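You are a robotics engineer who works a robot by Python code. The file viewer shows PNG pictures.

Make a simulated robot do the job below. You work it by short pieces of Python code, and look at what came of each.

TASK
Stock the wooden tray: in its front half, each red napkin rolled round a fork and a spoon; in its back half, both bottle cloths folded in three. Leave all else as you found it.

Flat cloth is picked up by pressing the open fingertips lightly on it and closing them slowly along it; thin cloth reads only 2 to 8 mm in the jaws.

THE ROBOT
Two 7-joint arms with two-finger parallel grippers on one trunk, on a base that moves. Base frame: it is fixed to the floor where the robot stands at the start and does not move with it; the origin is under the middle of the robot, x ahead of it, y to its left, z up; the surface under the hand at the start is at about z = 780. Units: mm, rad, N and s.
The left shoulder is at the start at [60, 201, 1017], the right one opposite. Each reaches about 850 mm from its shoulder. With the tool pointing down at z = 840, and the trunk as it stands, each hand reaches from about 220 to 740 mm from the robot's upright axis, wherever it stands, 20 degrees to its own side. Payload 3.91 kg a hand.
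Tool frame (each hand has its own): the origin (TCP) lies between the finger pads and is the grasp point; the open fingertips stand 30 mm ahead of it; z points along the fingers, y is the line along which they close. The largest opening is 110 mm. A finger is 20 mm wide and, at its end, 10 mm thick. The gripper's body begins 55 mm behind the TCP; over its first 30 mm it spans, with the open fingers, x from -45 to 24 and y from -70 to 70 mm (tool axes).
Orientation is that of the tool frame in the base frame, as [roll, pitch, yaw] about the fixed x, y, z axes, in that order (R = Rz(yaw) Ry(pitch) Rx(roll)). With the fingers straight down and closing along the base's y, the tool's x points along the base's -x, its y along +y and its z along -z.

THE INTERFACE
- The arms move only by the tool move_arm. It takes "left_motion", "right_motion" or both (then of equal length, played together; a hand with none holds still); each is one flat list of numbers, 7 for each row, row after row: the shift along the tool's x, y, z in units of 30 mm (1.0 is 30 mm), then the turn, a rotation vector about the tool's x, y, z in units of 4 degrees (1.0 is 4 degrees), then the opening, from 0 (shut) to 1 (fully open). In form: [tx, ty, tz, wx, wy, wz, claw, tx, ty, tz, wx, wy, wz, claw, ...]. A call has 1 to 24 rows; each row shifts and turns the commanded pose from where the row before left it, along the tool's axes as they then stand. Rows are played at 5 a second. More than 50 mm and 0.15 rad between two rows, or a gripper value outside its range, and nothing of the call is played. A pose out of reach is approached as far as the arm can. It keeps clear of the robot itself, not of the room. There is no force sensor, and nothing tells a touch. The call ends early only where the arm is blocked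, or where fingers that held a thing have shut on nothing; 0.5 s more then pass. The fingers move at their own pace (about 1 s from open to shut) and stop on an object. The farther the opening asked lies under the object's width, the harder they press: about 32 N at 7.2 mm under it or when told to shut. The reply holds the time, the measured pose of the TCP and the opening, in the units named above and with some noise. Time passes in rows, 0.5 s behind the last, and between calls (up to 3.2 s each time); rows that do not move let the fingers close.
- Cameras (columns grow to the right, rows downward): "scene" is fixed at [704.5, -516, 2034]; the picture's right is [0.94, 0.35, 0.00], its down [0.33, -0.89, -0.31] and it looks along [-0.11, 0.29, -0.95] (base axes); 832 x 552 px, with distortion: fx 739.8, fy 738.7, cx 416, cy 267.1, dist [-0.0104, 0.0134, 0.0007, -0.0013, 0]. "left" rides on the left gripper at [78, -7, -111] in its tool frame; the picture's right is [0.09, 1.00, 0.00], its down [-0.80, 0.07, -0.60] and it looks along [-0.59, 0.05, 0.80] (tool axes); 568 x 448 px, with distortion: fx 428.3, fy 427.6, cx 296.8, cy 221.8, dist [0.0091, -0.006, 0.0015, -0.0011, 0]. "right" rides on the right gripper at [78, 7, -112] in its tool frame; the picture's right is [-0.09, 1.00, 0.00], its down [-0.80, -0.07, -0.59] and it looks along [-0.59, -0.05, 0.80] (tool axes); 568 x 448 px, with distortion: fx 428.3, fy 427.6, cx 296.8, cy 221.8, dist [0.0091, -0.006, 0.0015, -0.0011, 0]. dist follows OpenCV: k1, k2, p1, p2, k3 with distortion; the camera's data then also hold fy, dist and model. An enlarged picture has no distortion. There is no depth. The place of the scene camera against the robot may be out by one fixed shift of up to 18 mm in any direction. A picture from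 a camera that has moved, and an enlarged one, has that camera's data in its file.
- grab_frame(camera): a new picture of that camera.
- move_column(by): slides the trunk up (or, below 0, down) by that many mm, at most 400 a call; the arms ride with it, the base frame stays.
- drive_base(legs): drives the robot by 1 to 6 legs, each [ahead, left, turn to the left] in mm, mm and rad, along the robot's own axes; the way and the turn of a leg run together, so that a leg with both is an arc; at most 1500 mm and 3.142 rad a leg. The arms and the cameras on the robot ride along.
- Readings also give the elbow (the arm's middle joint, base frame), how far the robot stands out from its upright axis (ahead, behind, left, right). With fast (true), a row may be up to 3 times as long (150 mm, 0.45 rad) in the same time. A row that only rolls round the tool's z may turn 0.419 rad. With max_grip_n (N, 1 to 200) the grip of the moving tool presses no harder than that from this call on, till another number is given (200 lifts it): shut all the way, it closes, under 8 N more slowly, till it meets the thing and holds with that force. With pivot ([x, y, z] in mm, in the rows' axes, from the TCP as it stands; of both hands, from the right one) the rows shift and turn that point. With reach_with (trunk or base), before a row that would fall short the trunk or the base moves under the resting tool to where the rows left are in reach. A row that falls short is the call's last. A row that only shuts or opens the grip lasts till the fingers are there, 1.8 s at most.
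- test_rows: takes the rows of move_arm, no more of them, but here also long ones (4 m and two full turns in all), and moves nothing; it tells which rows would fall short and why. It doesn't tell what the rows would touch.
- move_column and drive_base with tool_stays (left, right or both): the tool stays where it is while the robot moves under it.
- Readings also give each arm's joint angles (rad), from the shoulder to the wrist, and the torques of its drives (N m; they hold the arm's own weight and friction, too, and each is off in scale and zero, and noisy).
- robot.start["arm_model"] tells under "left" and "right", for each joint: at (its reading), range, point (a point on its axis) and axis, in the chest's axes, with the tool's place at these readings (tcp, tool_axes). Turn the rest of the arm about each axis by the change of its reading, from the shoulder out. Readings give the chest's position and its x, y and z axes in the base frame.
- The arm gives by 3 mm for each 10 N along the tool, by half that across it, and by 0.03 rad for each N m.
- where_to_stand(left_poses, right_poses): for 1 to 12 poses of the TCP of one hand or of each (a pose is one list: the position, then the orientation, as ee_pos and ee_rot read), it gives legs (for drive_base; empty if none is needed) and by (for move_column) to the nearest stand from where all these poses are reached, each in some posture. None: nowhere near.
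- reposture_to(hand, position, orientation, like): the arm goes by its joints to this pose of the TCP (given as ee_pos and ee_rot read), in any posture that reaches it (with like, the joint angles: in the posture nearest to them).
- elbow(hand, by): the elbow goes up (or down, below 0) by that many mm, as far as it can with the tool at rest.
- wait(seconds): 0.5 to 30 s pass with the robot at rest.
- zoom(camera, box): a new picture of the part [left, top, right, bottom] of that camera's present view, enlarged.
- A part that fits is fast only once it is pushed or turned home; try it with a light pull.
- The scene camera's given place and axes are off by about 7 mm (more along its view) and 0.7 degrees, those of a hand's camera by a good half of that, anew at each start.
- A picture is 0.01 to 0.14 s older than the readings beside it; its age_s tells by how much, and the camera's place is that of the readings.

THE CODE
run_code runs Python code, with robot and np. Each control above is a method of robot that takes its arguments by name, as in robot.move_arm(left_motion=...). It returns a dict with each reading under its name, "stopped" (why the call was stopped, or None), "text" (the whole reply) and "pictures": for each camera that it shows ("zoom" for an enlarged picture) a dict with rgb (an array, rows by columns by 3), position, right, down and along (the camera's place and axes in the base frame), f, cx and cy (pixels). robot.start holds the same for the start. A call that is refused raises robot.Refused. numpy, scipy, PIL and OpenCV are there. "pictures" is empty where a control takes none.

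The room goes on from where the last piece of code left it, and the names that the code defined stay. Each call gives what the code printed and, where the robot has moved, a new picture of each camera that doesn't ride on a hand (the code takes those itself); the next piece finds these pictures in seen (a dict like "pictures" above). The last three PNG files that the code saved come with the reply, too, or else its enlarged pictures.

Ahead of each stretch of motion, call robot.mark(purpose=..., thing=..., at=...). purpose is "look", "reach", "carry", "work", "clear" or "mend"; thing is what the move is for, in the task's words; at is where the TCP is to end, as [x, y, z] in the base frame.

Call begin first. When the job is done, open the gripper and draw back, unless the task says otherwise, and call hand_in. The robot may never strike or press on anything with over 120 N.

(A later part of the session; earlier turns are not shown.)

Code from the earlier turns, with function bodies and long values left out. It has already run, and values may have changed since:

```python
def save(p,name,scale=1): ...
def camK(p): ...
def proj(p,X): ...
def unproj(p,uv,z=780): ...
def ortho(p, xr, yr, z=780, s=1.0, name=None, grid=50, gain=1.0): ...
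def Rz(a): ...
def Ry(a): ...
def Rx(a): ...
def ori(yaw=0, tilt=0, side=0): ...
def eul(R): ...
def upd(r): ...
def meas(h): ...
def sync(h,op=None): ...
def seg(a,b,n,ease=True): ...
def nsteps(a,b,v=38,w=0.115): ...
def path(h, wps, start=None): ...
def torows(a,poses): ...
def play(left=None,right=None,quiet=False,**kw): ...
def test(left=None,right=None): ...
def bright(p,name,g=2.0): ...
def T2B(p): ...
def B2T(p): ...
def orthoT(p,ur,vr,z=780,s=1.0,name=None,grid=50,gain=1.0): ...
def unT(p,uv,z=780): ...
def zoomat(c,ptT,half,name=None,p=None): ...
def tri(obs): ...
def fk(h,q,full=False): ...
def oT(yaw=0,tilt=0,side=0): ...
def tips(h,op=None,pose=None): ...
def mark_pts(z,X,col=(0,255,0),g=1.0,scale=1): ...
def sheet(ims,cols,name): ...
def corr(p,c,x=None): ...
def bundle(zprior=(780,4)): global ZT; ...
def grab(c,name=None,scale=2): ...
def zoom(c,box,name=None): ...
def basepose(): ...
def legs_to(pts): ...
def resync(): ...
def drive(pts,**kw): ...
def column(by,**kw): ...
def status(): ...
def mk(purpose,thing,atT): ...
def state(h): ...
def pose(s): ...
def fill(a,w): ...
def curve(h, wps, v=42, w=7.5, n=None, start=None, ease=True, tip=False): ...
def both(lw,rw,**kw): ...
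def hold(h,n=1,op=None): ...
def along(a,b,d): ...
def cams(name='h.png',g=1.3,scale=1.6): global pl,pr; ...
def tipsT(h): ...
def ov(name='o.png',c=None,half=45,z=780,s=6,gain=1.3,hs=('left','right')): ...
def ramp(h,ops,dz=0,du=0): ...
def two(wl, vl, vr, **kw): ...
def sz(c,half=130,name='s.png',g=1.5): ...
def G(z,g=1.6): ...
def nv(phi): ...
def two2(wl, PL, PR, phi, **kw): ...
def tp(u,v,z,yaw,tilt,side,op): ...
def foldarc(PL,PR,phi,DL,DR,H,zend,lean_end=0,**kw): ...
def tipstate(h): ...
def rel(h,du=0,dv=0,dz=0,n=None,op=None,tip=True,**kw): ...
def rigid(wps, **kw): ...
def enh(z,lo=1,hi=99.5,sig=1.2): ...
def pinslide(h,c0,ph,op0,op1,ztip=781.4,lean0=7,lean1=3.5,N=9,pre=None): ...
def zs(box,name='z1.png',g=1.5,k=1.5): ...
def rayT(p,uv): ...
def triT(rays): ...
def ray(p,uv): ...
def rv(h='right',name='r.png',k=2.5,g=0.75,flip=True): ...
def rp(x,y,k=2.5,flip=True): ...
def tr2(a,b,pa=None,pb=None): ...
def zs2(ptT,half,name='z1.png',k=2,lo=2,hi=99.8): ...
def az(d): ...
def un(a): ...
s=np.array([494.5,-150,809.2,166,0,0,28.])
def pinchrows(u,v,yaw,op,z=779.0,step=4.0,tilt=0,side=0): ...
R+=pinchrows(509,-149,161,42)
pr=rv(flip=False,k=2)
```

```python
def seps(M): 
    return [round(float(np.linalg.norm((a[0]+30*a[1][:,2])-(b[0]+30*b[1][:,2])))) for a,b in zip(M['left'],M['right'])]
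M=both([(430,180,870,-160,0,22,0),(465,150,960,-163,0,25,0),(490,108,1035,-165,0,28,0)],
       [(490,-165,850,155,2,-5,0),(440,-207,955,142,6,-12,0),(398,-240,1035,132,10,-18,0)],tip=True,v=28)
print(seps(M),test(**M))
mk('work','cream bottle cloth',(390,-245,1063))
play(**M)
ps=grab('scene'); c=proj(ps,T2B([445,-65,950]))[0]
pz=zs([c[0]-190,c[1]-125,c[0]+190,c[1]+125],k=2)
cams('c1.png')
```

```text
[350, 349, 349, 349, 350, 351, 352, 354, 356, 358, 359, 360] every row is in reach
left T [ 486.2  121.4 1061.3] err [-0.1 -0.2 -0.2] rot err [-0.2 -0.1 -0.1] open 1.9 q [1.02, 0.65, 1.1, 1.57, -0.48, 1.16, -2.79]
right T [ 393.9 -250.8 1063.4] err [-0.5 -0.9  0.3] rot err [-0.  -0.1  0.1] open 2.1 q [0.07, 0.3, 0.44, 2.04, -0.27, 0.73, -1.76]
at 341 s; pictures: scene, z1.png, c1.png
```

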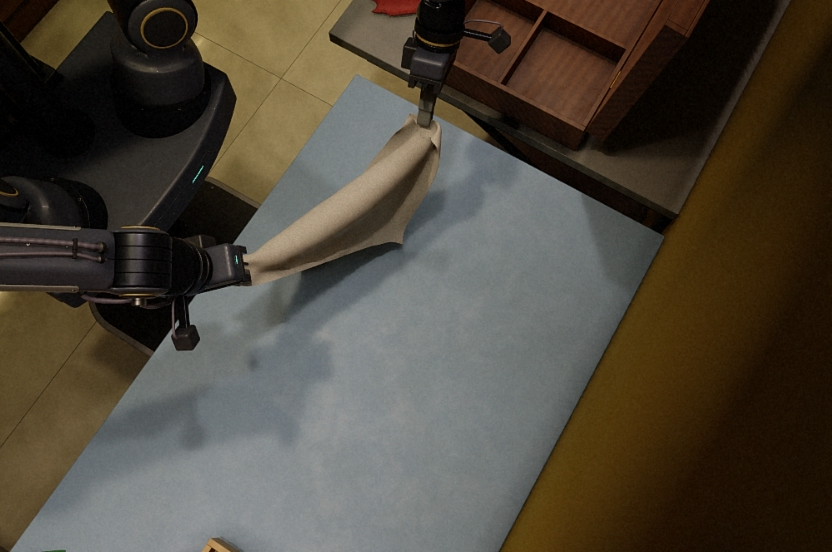

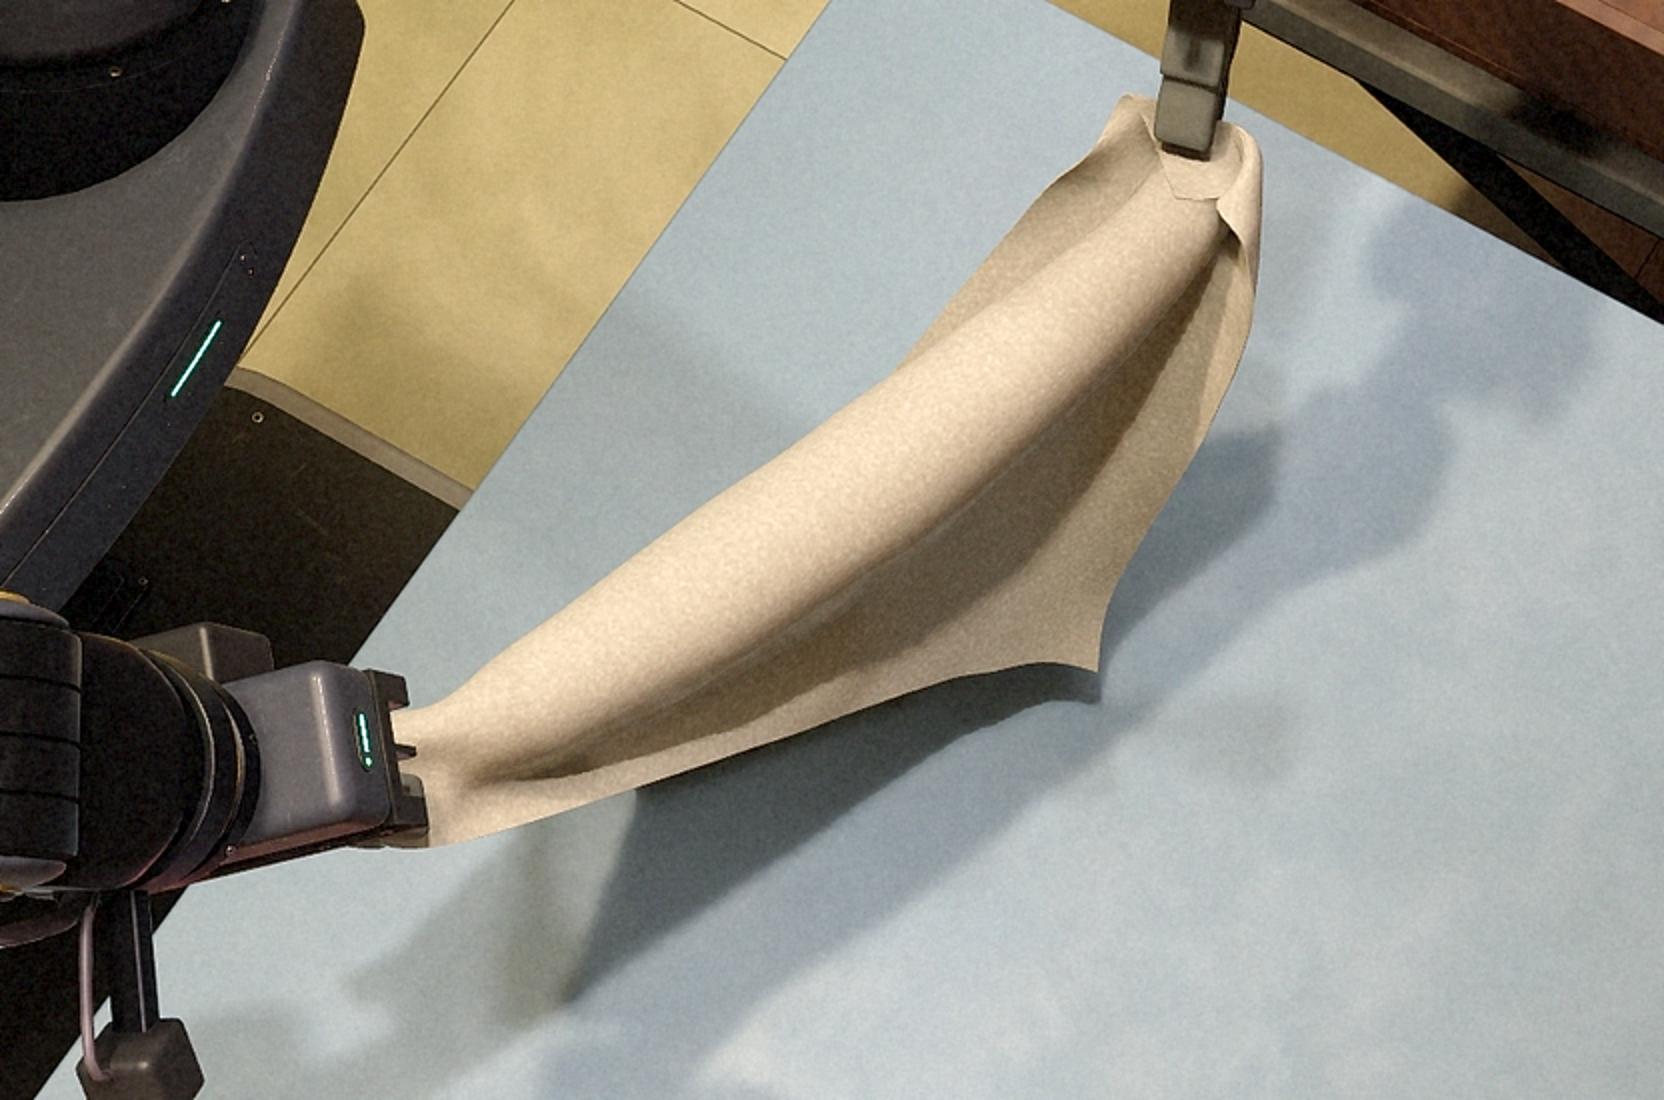

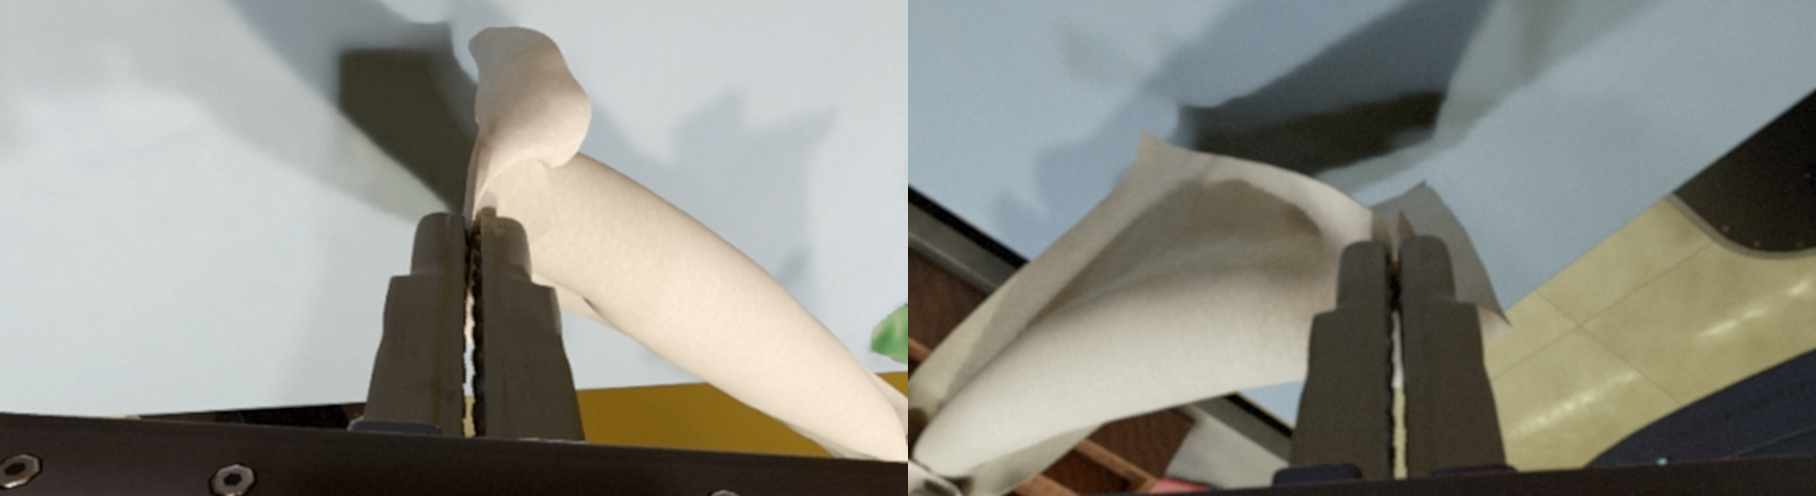

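```python
x_,e_=triT([rayT(pz,np.array((1099,671))/2),rayT(pr,((1143-908)/1.6,132/1.6))]); print('B',x_.round(),e_)
for z in (820,840,860): print('A',unT(pr,((1424-908)/1.6,182/1.6),z).round())
dd=un(-15); PL=np.array([490,108.]); PR=np.array([398,-240.])
wl=[(0,1035),(12,1000),(70,955),(150,880),(235,800)]
M=both([(*(PL+dd*d),z,-165,-22*d/235,28,0) for d,z in wl[1:]],[(*(PR+dd*d),z-4,132-4*d/235,10,-18-6*d/235,0) for d,z in wl[1:]],tip=True,v=26)
print(seps(M),test(**M))
```

```text
B [521. -11. 816.] [3.5336090808842626, 3.5336090808841365]
A [[ 366. -113.  820.]]
A [[ 369. -127.  840.]]
A [[ 373. -141.  860.]]
[360, 360, 360, 360, 360, 360, 360, 360, 360, 360, 360, 360, 360, 360, 360] every row is in reach
at 341 s; pictures: scene
```

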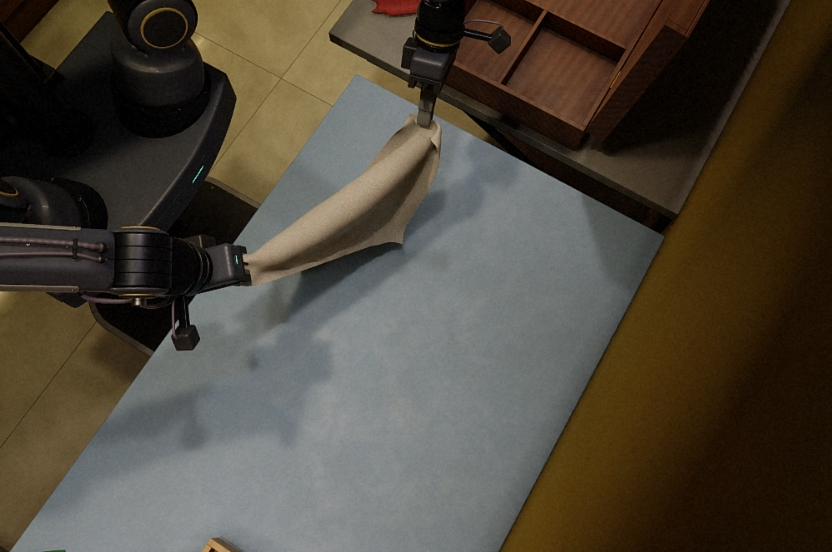

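```python
mk('work','cream bottle cloth',(617,-313,823))
play(**M)
ps=grab('scene')
orthoT(ps,(300,800),(-400,200),z=782,s=2.2,grid=50,gain=1.5,name='o.png')
c=proj(ps,T2B([560,-100,790]))[0]
pz=zs([c[0]-190,c[1]-125,c[0]+190,c[1]+125],k=2)
cams('c1.png')
```

```text
left T [703.6  58.1 825.2] err [-0.2 -0.1  0.6] rot err [-0.1  0.1  0. ] open 1.9 q [0.56, 1.37, 0.78, 0.97, -0.89, 0.63, -2.92]
right T [ 618.9 -311.2  824. ] err [0.6 0.9 1. ] rot err [-0.1 -0.   0.1] open 2.1 q [0.3, 1.17, 0.34, 1.29, -0.46, 0.53, -2.05]
at 346 s; pictures: scene, o.png, z1.png, c1.png
```

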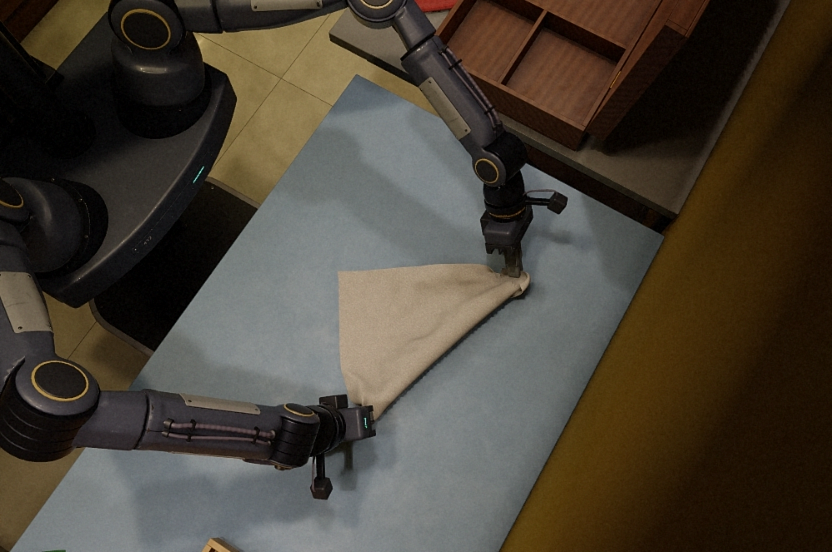

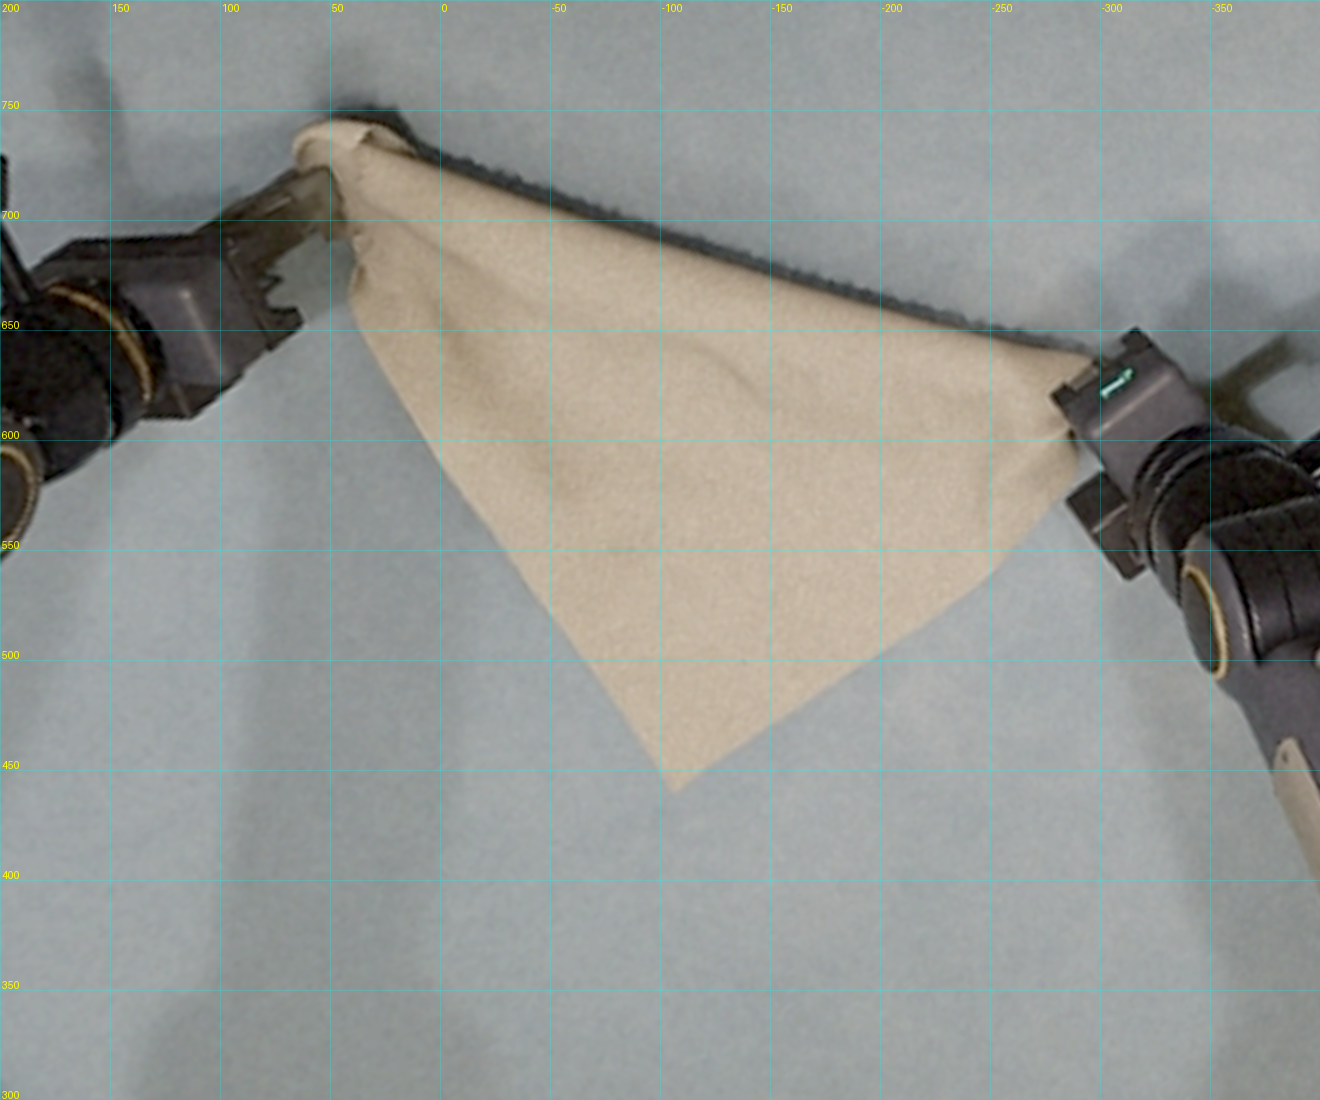

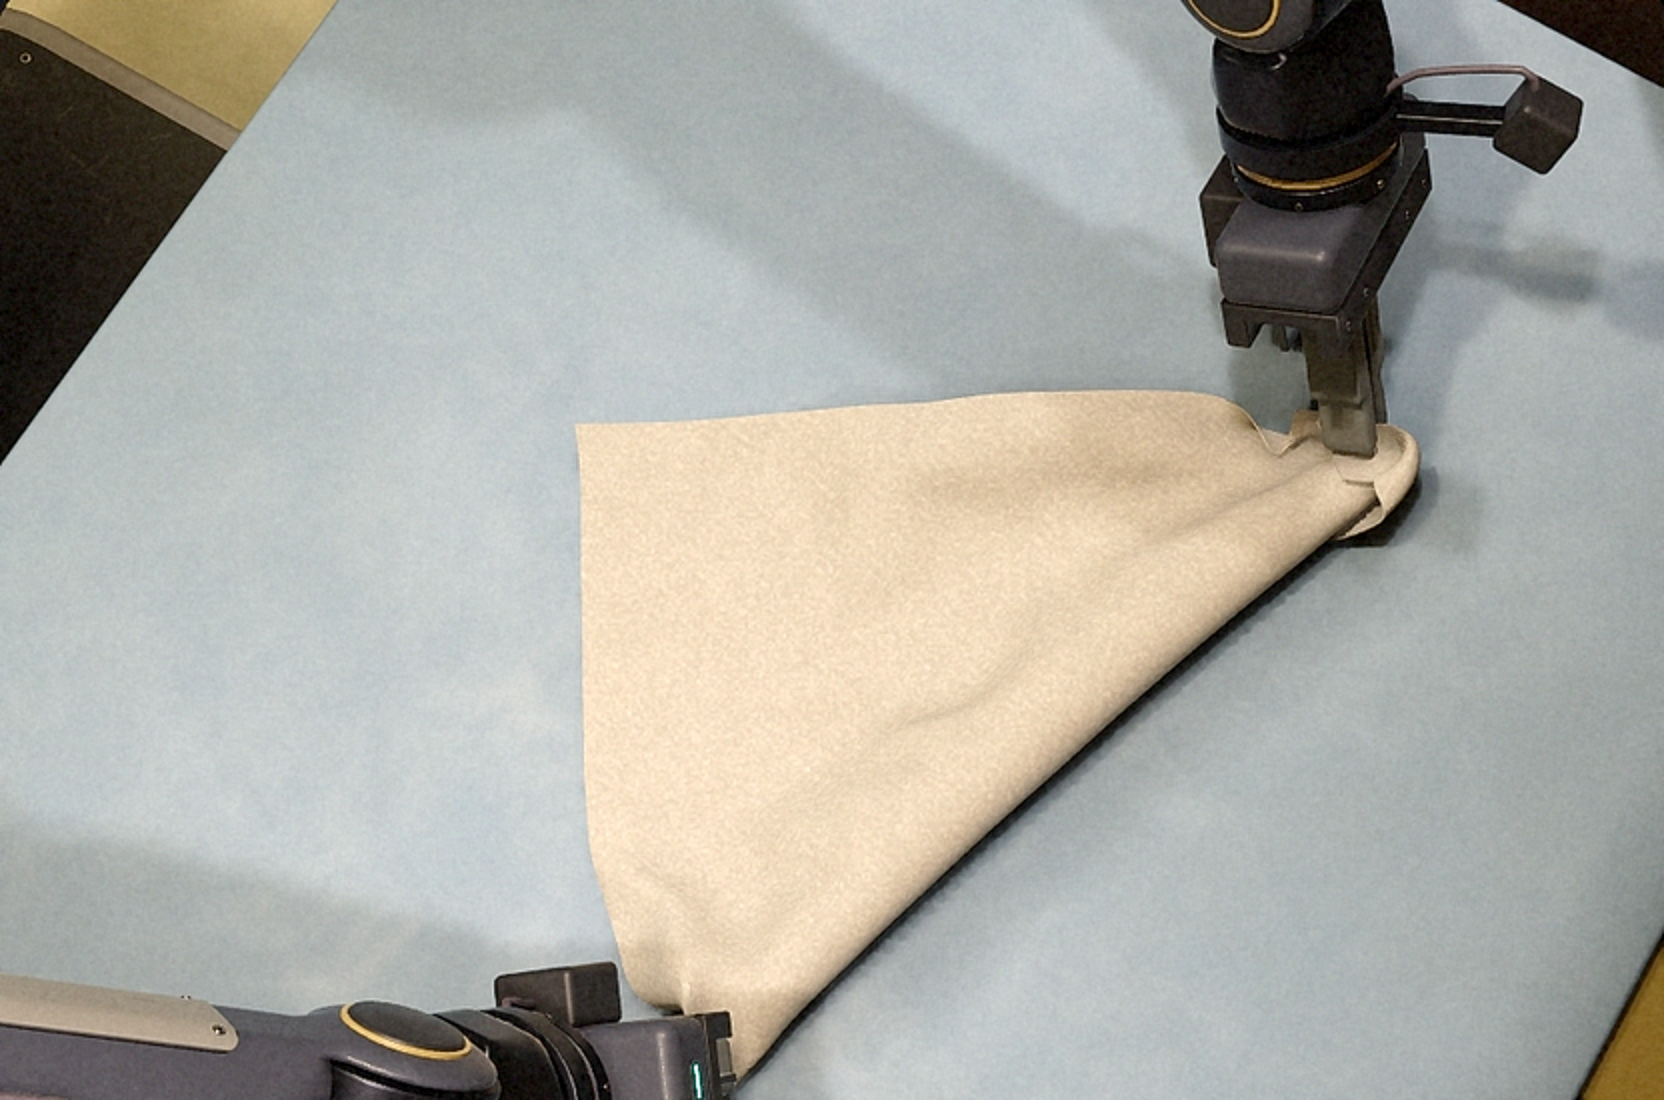

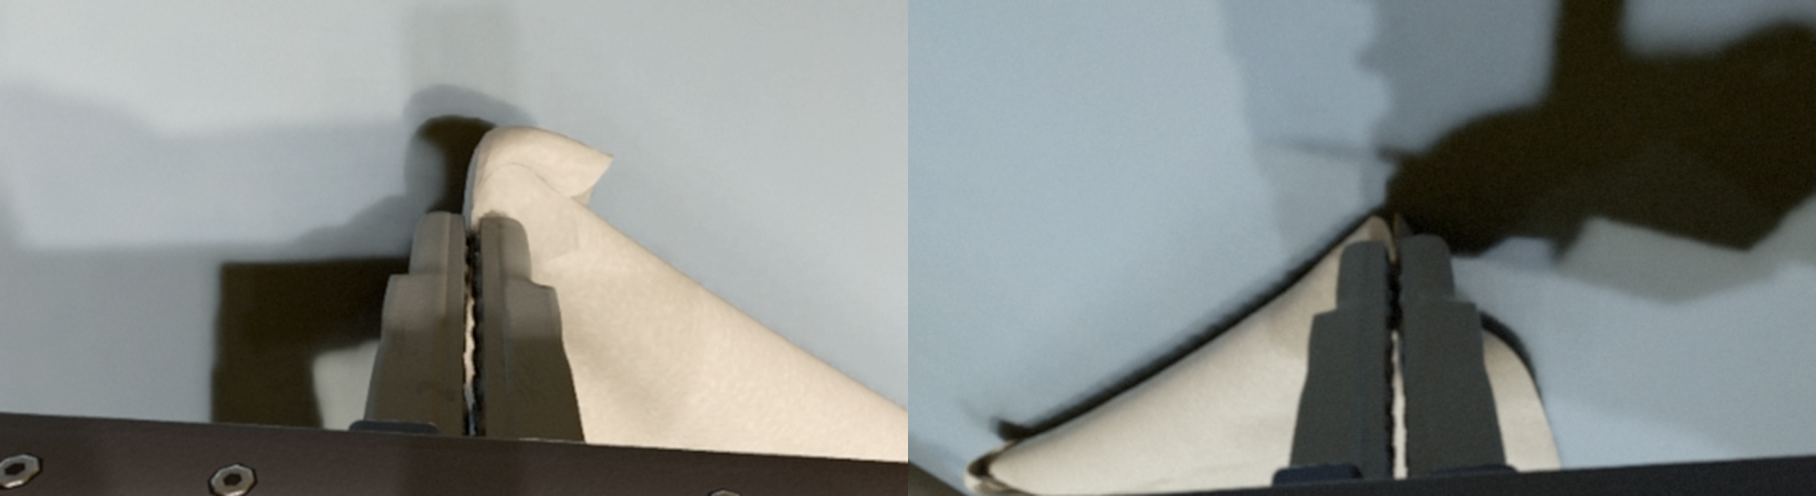

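```python
Ap=unT(pz,np.array((576,424))/2,781)[0]; E1=unT(pz,np.array((581,560))/2,781)[0]; E2=unT(pz,np.array((740,417))/2,781)[0]
print(Ap,az(E1-Ap),az(E2-Ap))
ya=(az(E1-Ap)+az(E2-Ap)-90)/2; gA=Ap[:2]+un(ya)*9+un(ya+90)*28; print(gA,ya)
a=tipstate('left')
L=[tp(*a[:6],o) for o in (12,26)]
L+=curve('left',[(a[0]-8,a[1]+14,835,-160,-20,24,42),(600,20,880,-115,-5,10,42),(gA[0]+10,gA[1]+8,840,ya-8,0,0,42),(gA[0],gA[1],803,ya,0,0,42)],tip=True,v=36,start=np.r_[a[:6],26])
print(len(L),test(left=L))
mk('reach','cream bottle cloth',(gA[0],gA[1],810))
play(left=L)
ov('o.png',half=55,z=781,s=6,hs=('left',))
```

```text
[ 440.47073868 -106.05620761  781.        ] -55.08720274994899 33.59340827966779
[468.68004545 -97.73544973] -55.7468972351406
20 every row is in reach
left T [468.9 -98.8 833.6] err [ 0.2 -1.1  0.6] rot err [ 0.1 -0.1  0.1] open 41.9 q [-0.22, 1.04, 0.02, 1.68, -0.68, 0.6, -0.15]
right T [ 618.9 -312.2  823.3] err [ 0.6 -0.1  0.3] rot err [ 0.1 -0.1  0.1] open 2.1 q [0.3, 1.17, 0.34, 1.29, -0.46, 0.53, -2.05]
at 350 s; pictures: scene, o.png
```

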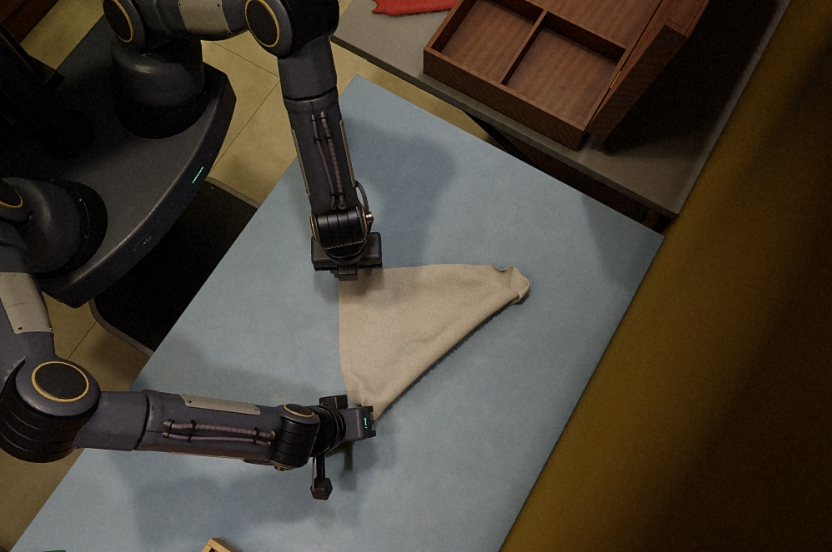

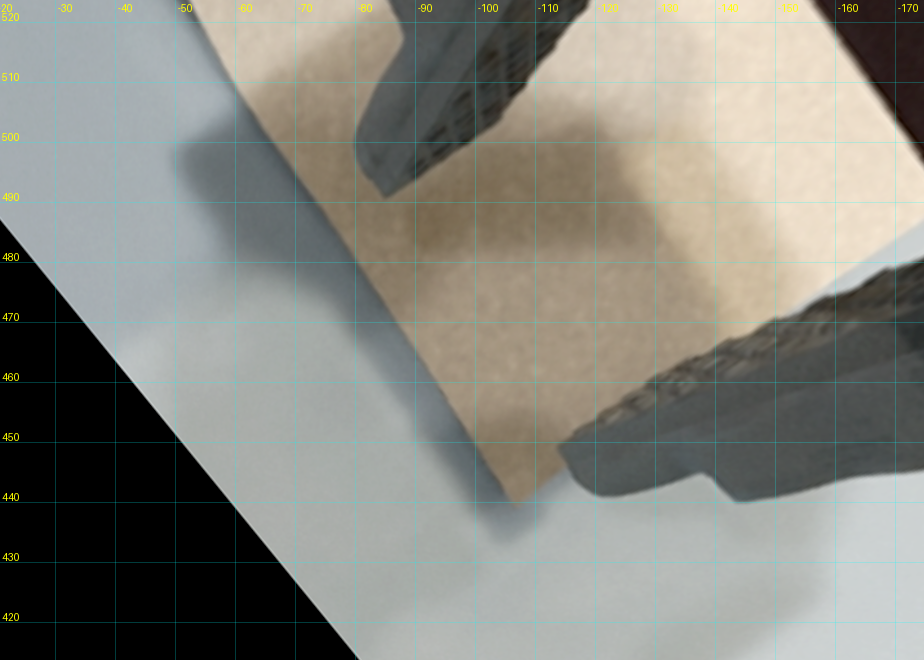

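```python
mk('reach','cream bottle cloth',(468.3,-98,809))
L=curve('left',[(468.3,-98,788,-56,0,0,42),(468.3,-98,779.2,-56,0,0,42)],tip=True,v=14)+pinchrows(468.3,-98,-56,42,z=779.2)
play(left=L)
cams('c1.png')
```

```text
left T [469.1 -99.3 811.3] err [ 0.8 -1.3  2.1] rot err [-0.  -0.1 -0. ] open 2.0 q [-0.21, 1.1, 0.0, 1.66, -0.7, 0.56, -0.15]
right T [ 618.8 -312.1  823.4] err [ 0.5 -0.1  0.4] rot err [ 0.1 -0.1  0.1] open 2.1 q [0.3, 1.17, 0.34, 1.28, -0.46, 0.53, -2.05]
at 356 s; pictures: scene, c1.png
```

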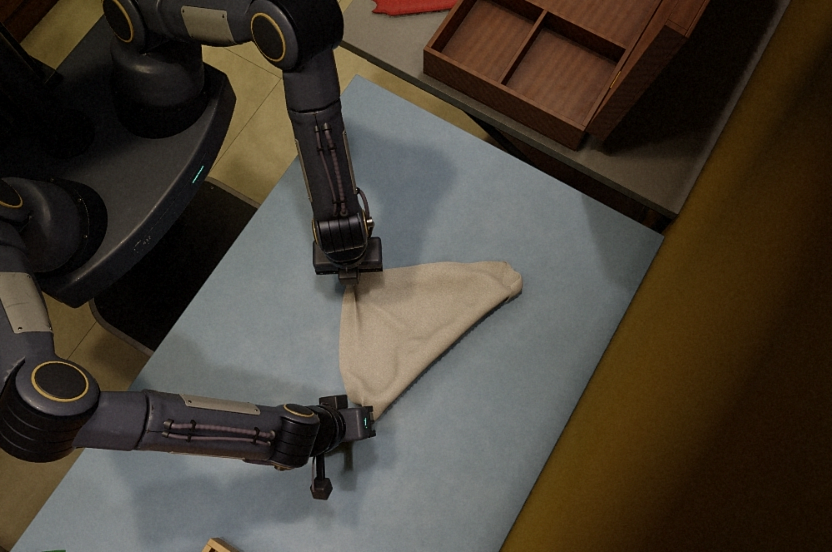

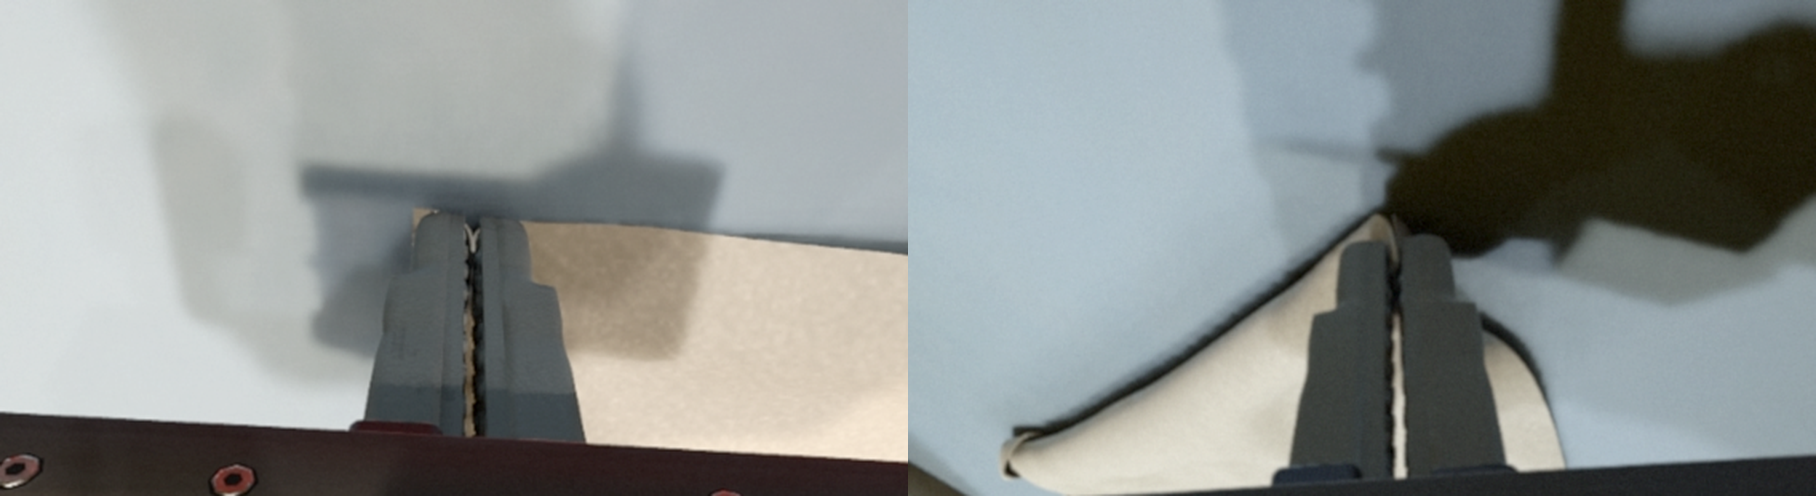

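```python
def pair(wl,**kw):
    # (u,v,ztip,phi,lean,sep[,open]) of the middle between the hands, from wherever they are
    L=[];Rr=[]
    for w in wl:
        e=un(w[3]+90)*w[5]/2; o=w[6] if len(w)>6 else None
        L.append((w[0]+e[0],w[1]+e[1],w[2],w[3]-90,0,w[4],o)); Rr.append((w[0]-e[0],w[1]-e[1],w[2],w[3]+90,0,-w[4],o))
    return both(L,Rr,tip=True,**kw)
a=tipstate('left'); b=tipstate('right'); print(a,b,az(a[:2]-b[:2])-90)
M=pair([(560,-192,850,32,12,255),(610,-180,980,16,15,255),(680,-173,1135,0,20,255)],v=30)
print(seps(M),test(**M))
mk('work','cream bottle cloth',(670,-173,1163))
play(**M)
ps=grab('scene'); c=proj(ps,T2B([680,-173,1000]))[0]
pz=zs([c[0]-190,c[1]-125,c[0]+190,c[1]+125],k=2)
cams('c1.png')
```

```text
[468.3 -98.  779.2 -56.   -0.    0.    0. ] [ 624.99256918 -300.8224756   796.          128.           10.          -24.            0.        ] 37.688245740468375
[256, 256, 255, 254, 254, 254, 255, 255, 255, 255, 255, 255, 255, 255, 255, 255] every row is in reach
left T [ 669.9  -46.9 1163.8] err [ 0.1 -1.4  0.6] rot err [ 0.1 -0.2  0.3] open 2.0 q [-0.19, 0.84, 0.23, 0.83, -0.63, 1.28, -1.19]
right T [ 669.8 -300.5 1164.3] err [0.1 0.  1.1] rot err [ 0.2  0.1 -0. ] open 2.1 q [-0.28, 0.81, -0.02, 0.85, -0.42, 1.24, -1.27]
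at 361 s; pictures: scene, z1.png, c1.png
```

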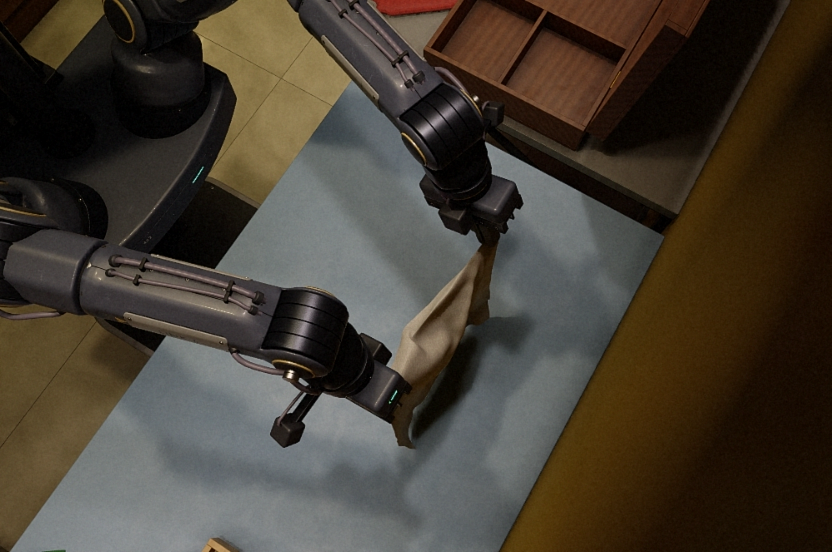

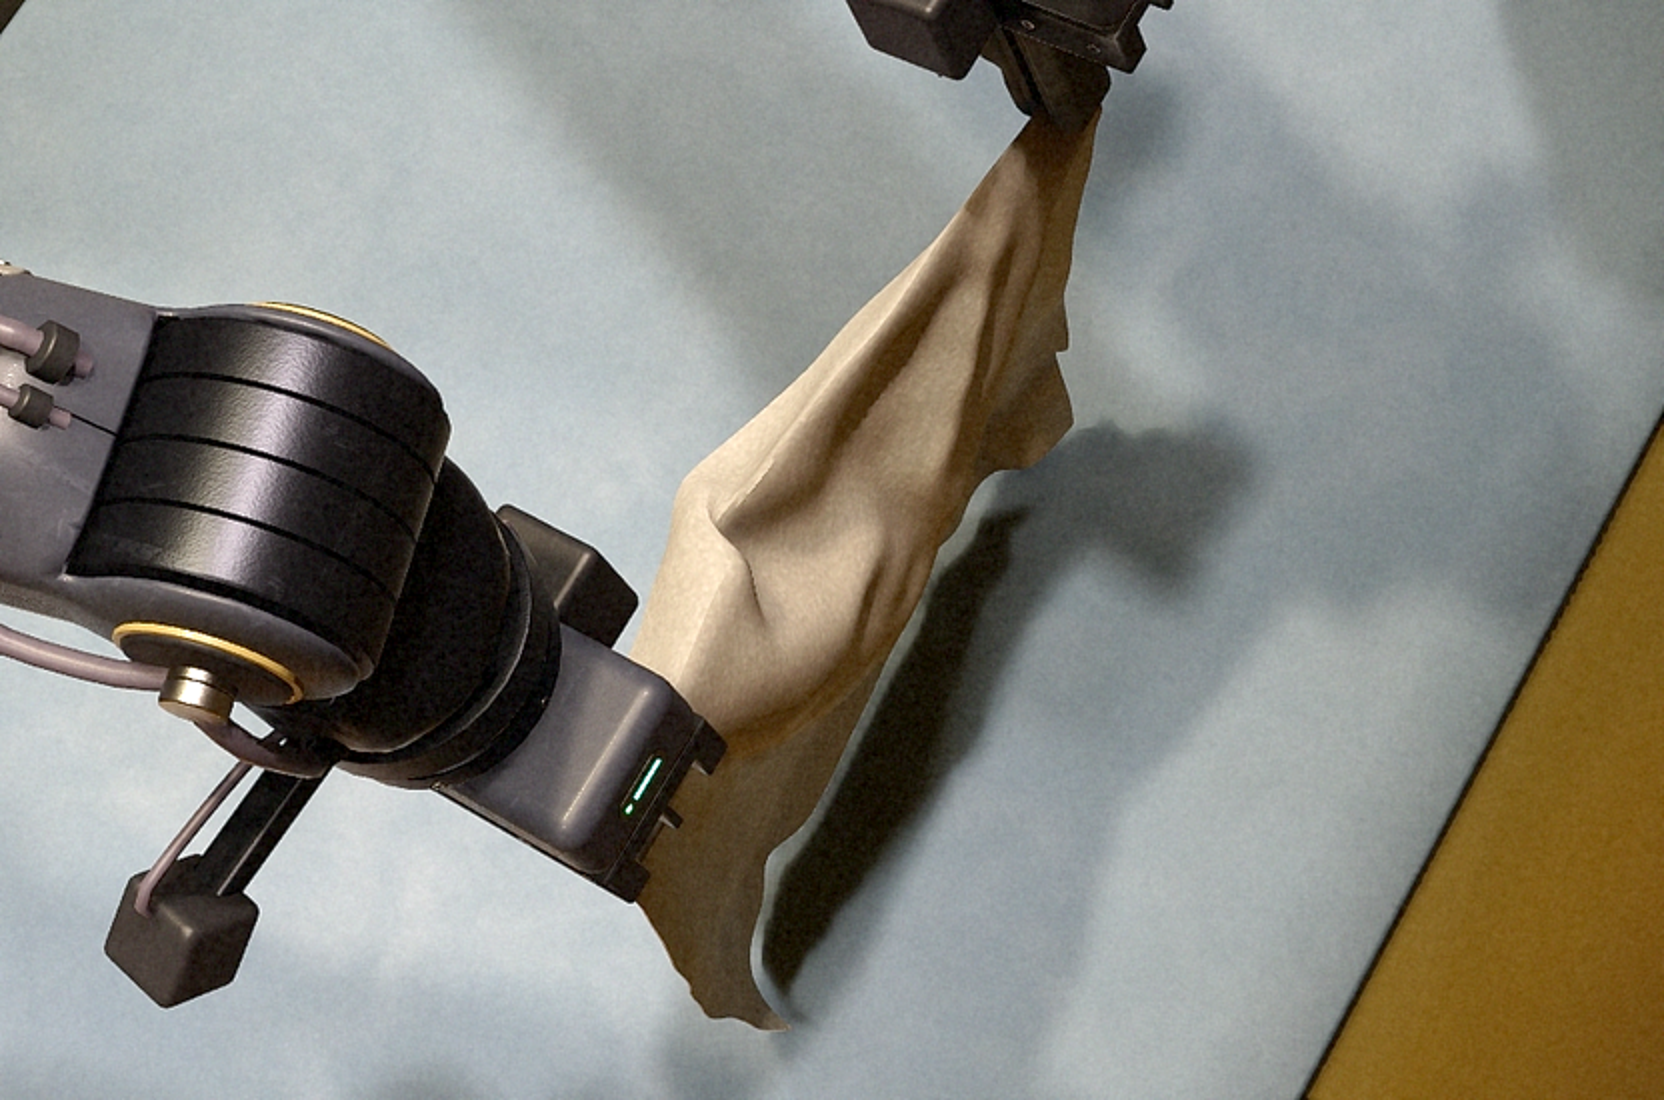

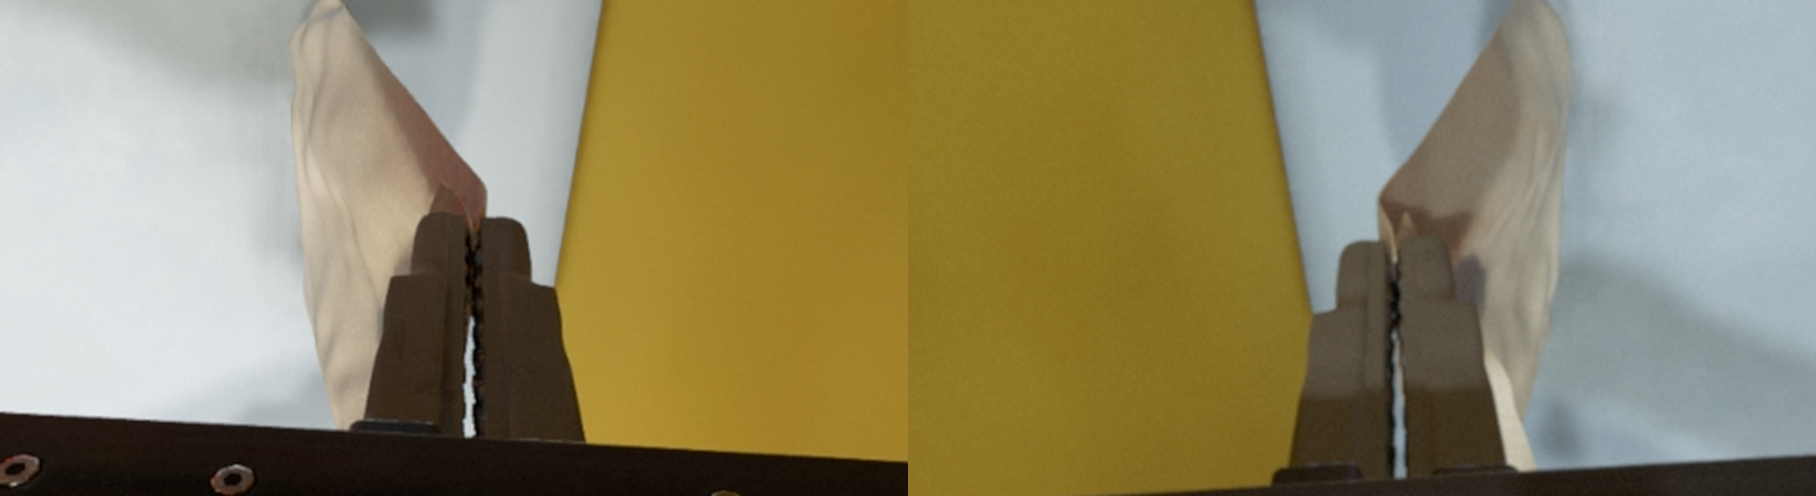

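```python
for z in (785,800,820): print(unT(pz,np.array([(787,1028),(1072,425)])/2,z).round().tolist())
M=pair([(655,-173,1112,0,20,261),(570,-173,1030,0,20,261),(470,-173,925,0,22,261),(395,-173,852,0,24,261)],v=26)
print(seps(M),test(**M))
mk('work','cream bottle cloth',(383,-173,879))
play(**M)
ps=grab('scene')
orthoT(ps,(330,760),(-380,30),z=781,s=3,grid=50,gain=1.5,name='o.png')
c=proj(ps,T2B([550,-173,790]))[0]
pz=zs([c[0]-190,c[1]-135,c[0]+190,c[1]+135],k=2)
cams('c1.png')
```

```text
[[739.0, -297.0, 785.0], [716.0, -35.0, 785.0]]
[[739.0, -298.0, 800.0], [717.0, -39.0, 800.0]]
[[740.0, -299.0, 820.0], [718.0, -45.0, 820.0]]
[258, 261, 261, 261, 261, 261, 261, 261, 261, 261, 261, 261, 261, 261, 261, 261, 261] every row is in reach
left T [383.3 -43.1 879.9] err [ 0.5 -0.6  0.5] rot err [-0.1  0.2  0. ] open 2.0 q [-0.26, 0.77, -0.04, 2.34, -2.25, 0.49, 0.82]
right T [ 383.  -303.5  880. ] err [ 0.2 -0.   0.6] rot err [ 0.   0.  -0.1] open 2.1 q [-0.97, 1.06, -0.87, 2.35, -0.65, -0.38, -0.46]
at 367 s; pictures: scene, o.png, z1.png, c1.png
```

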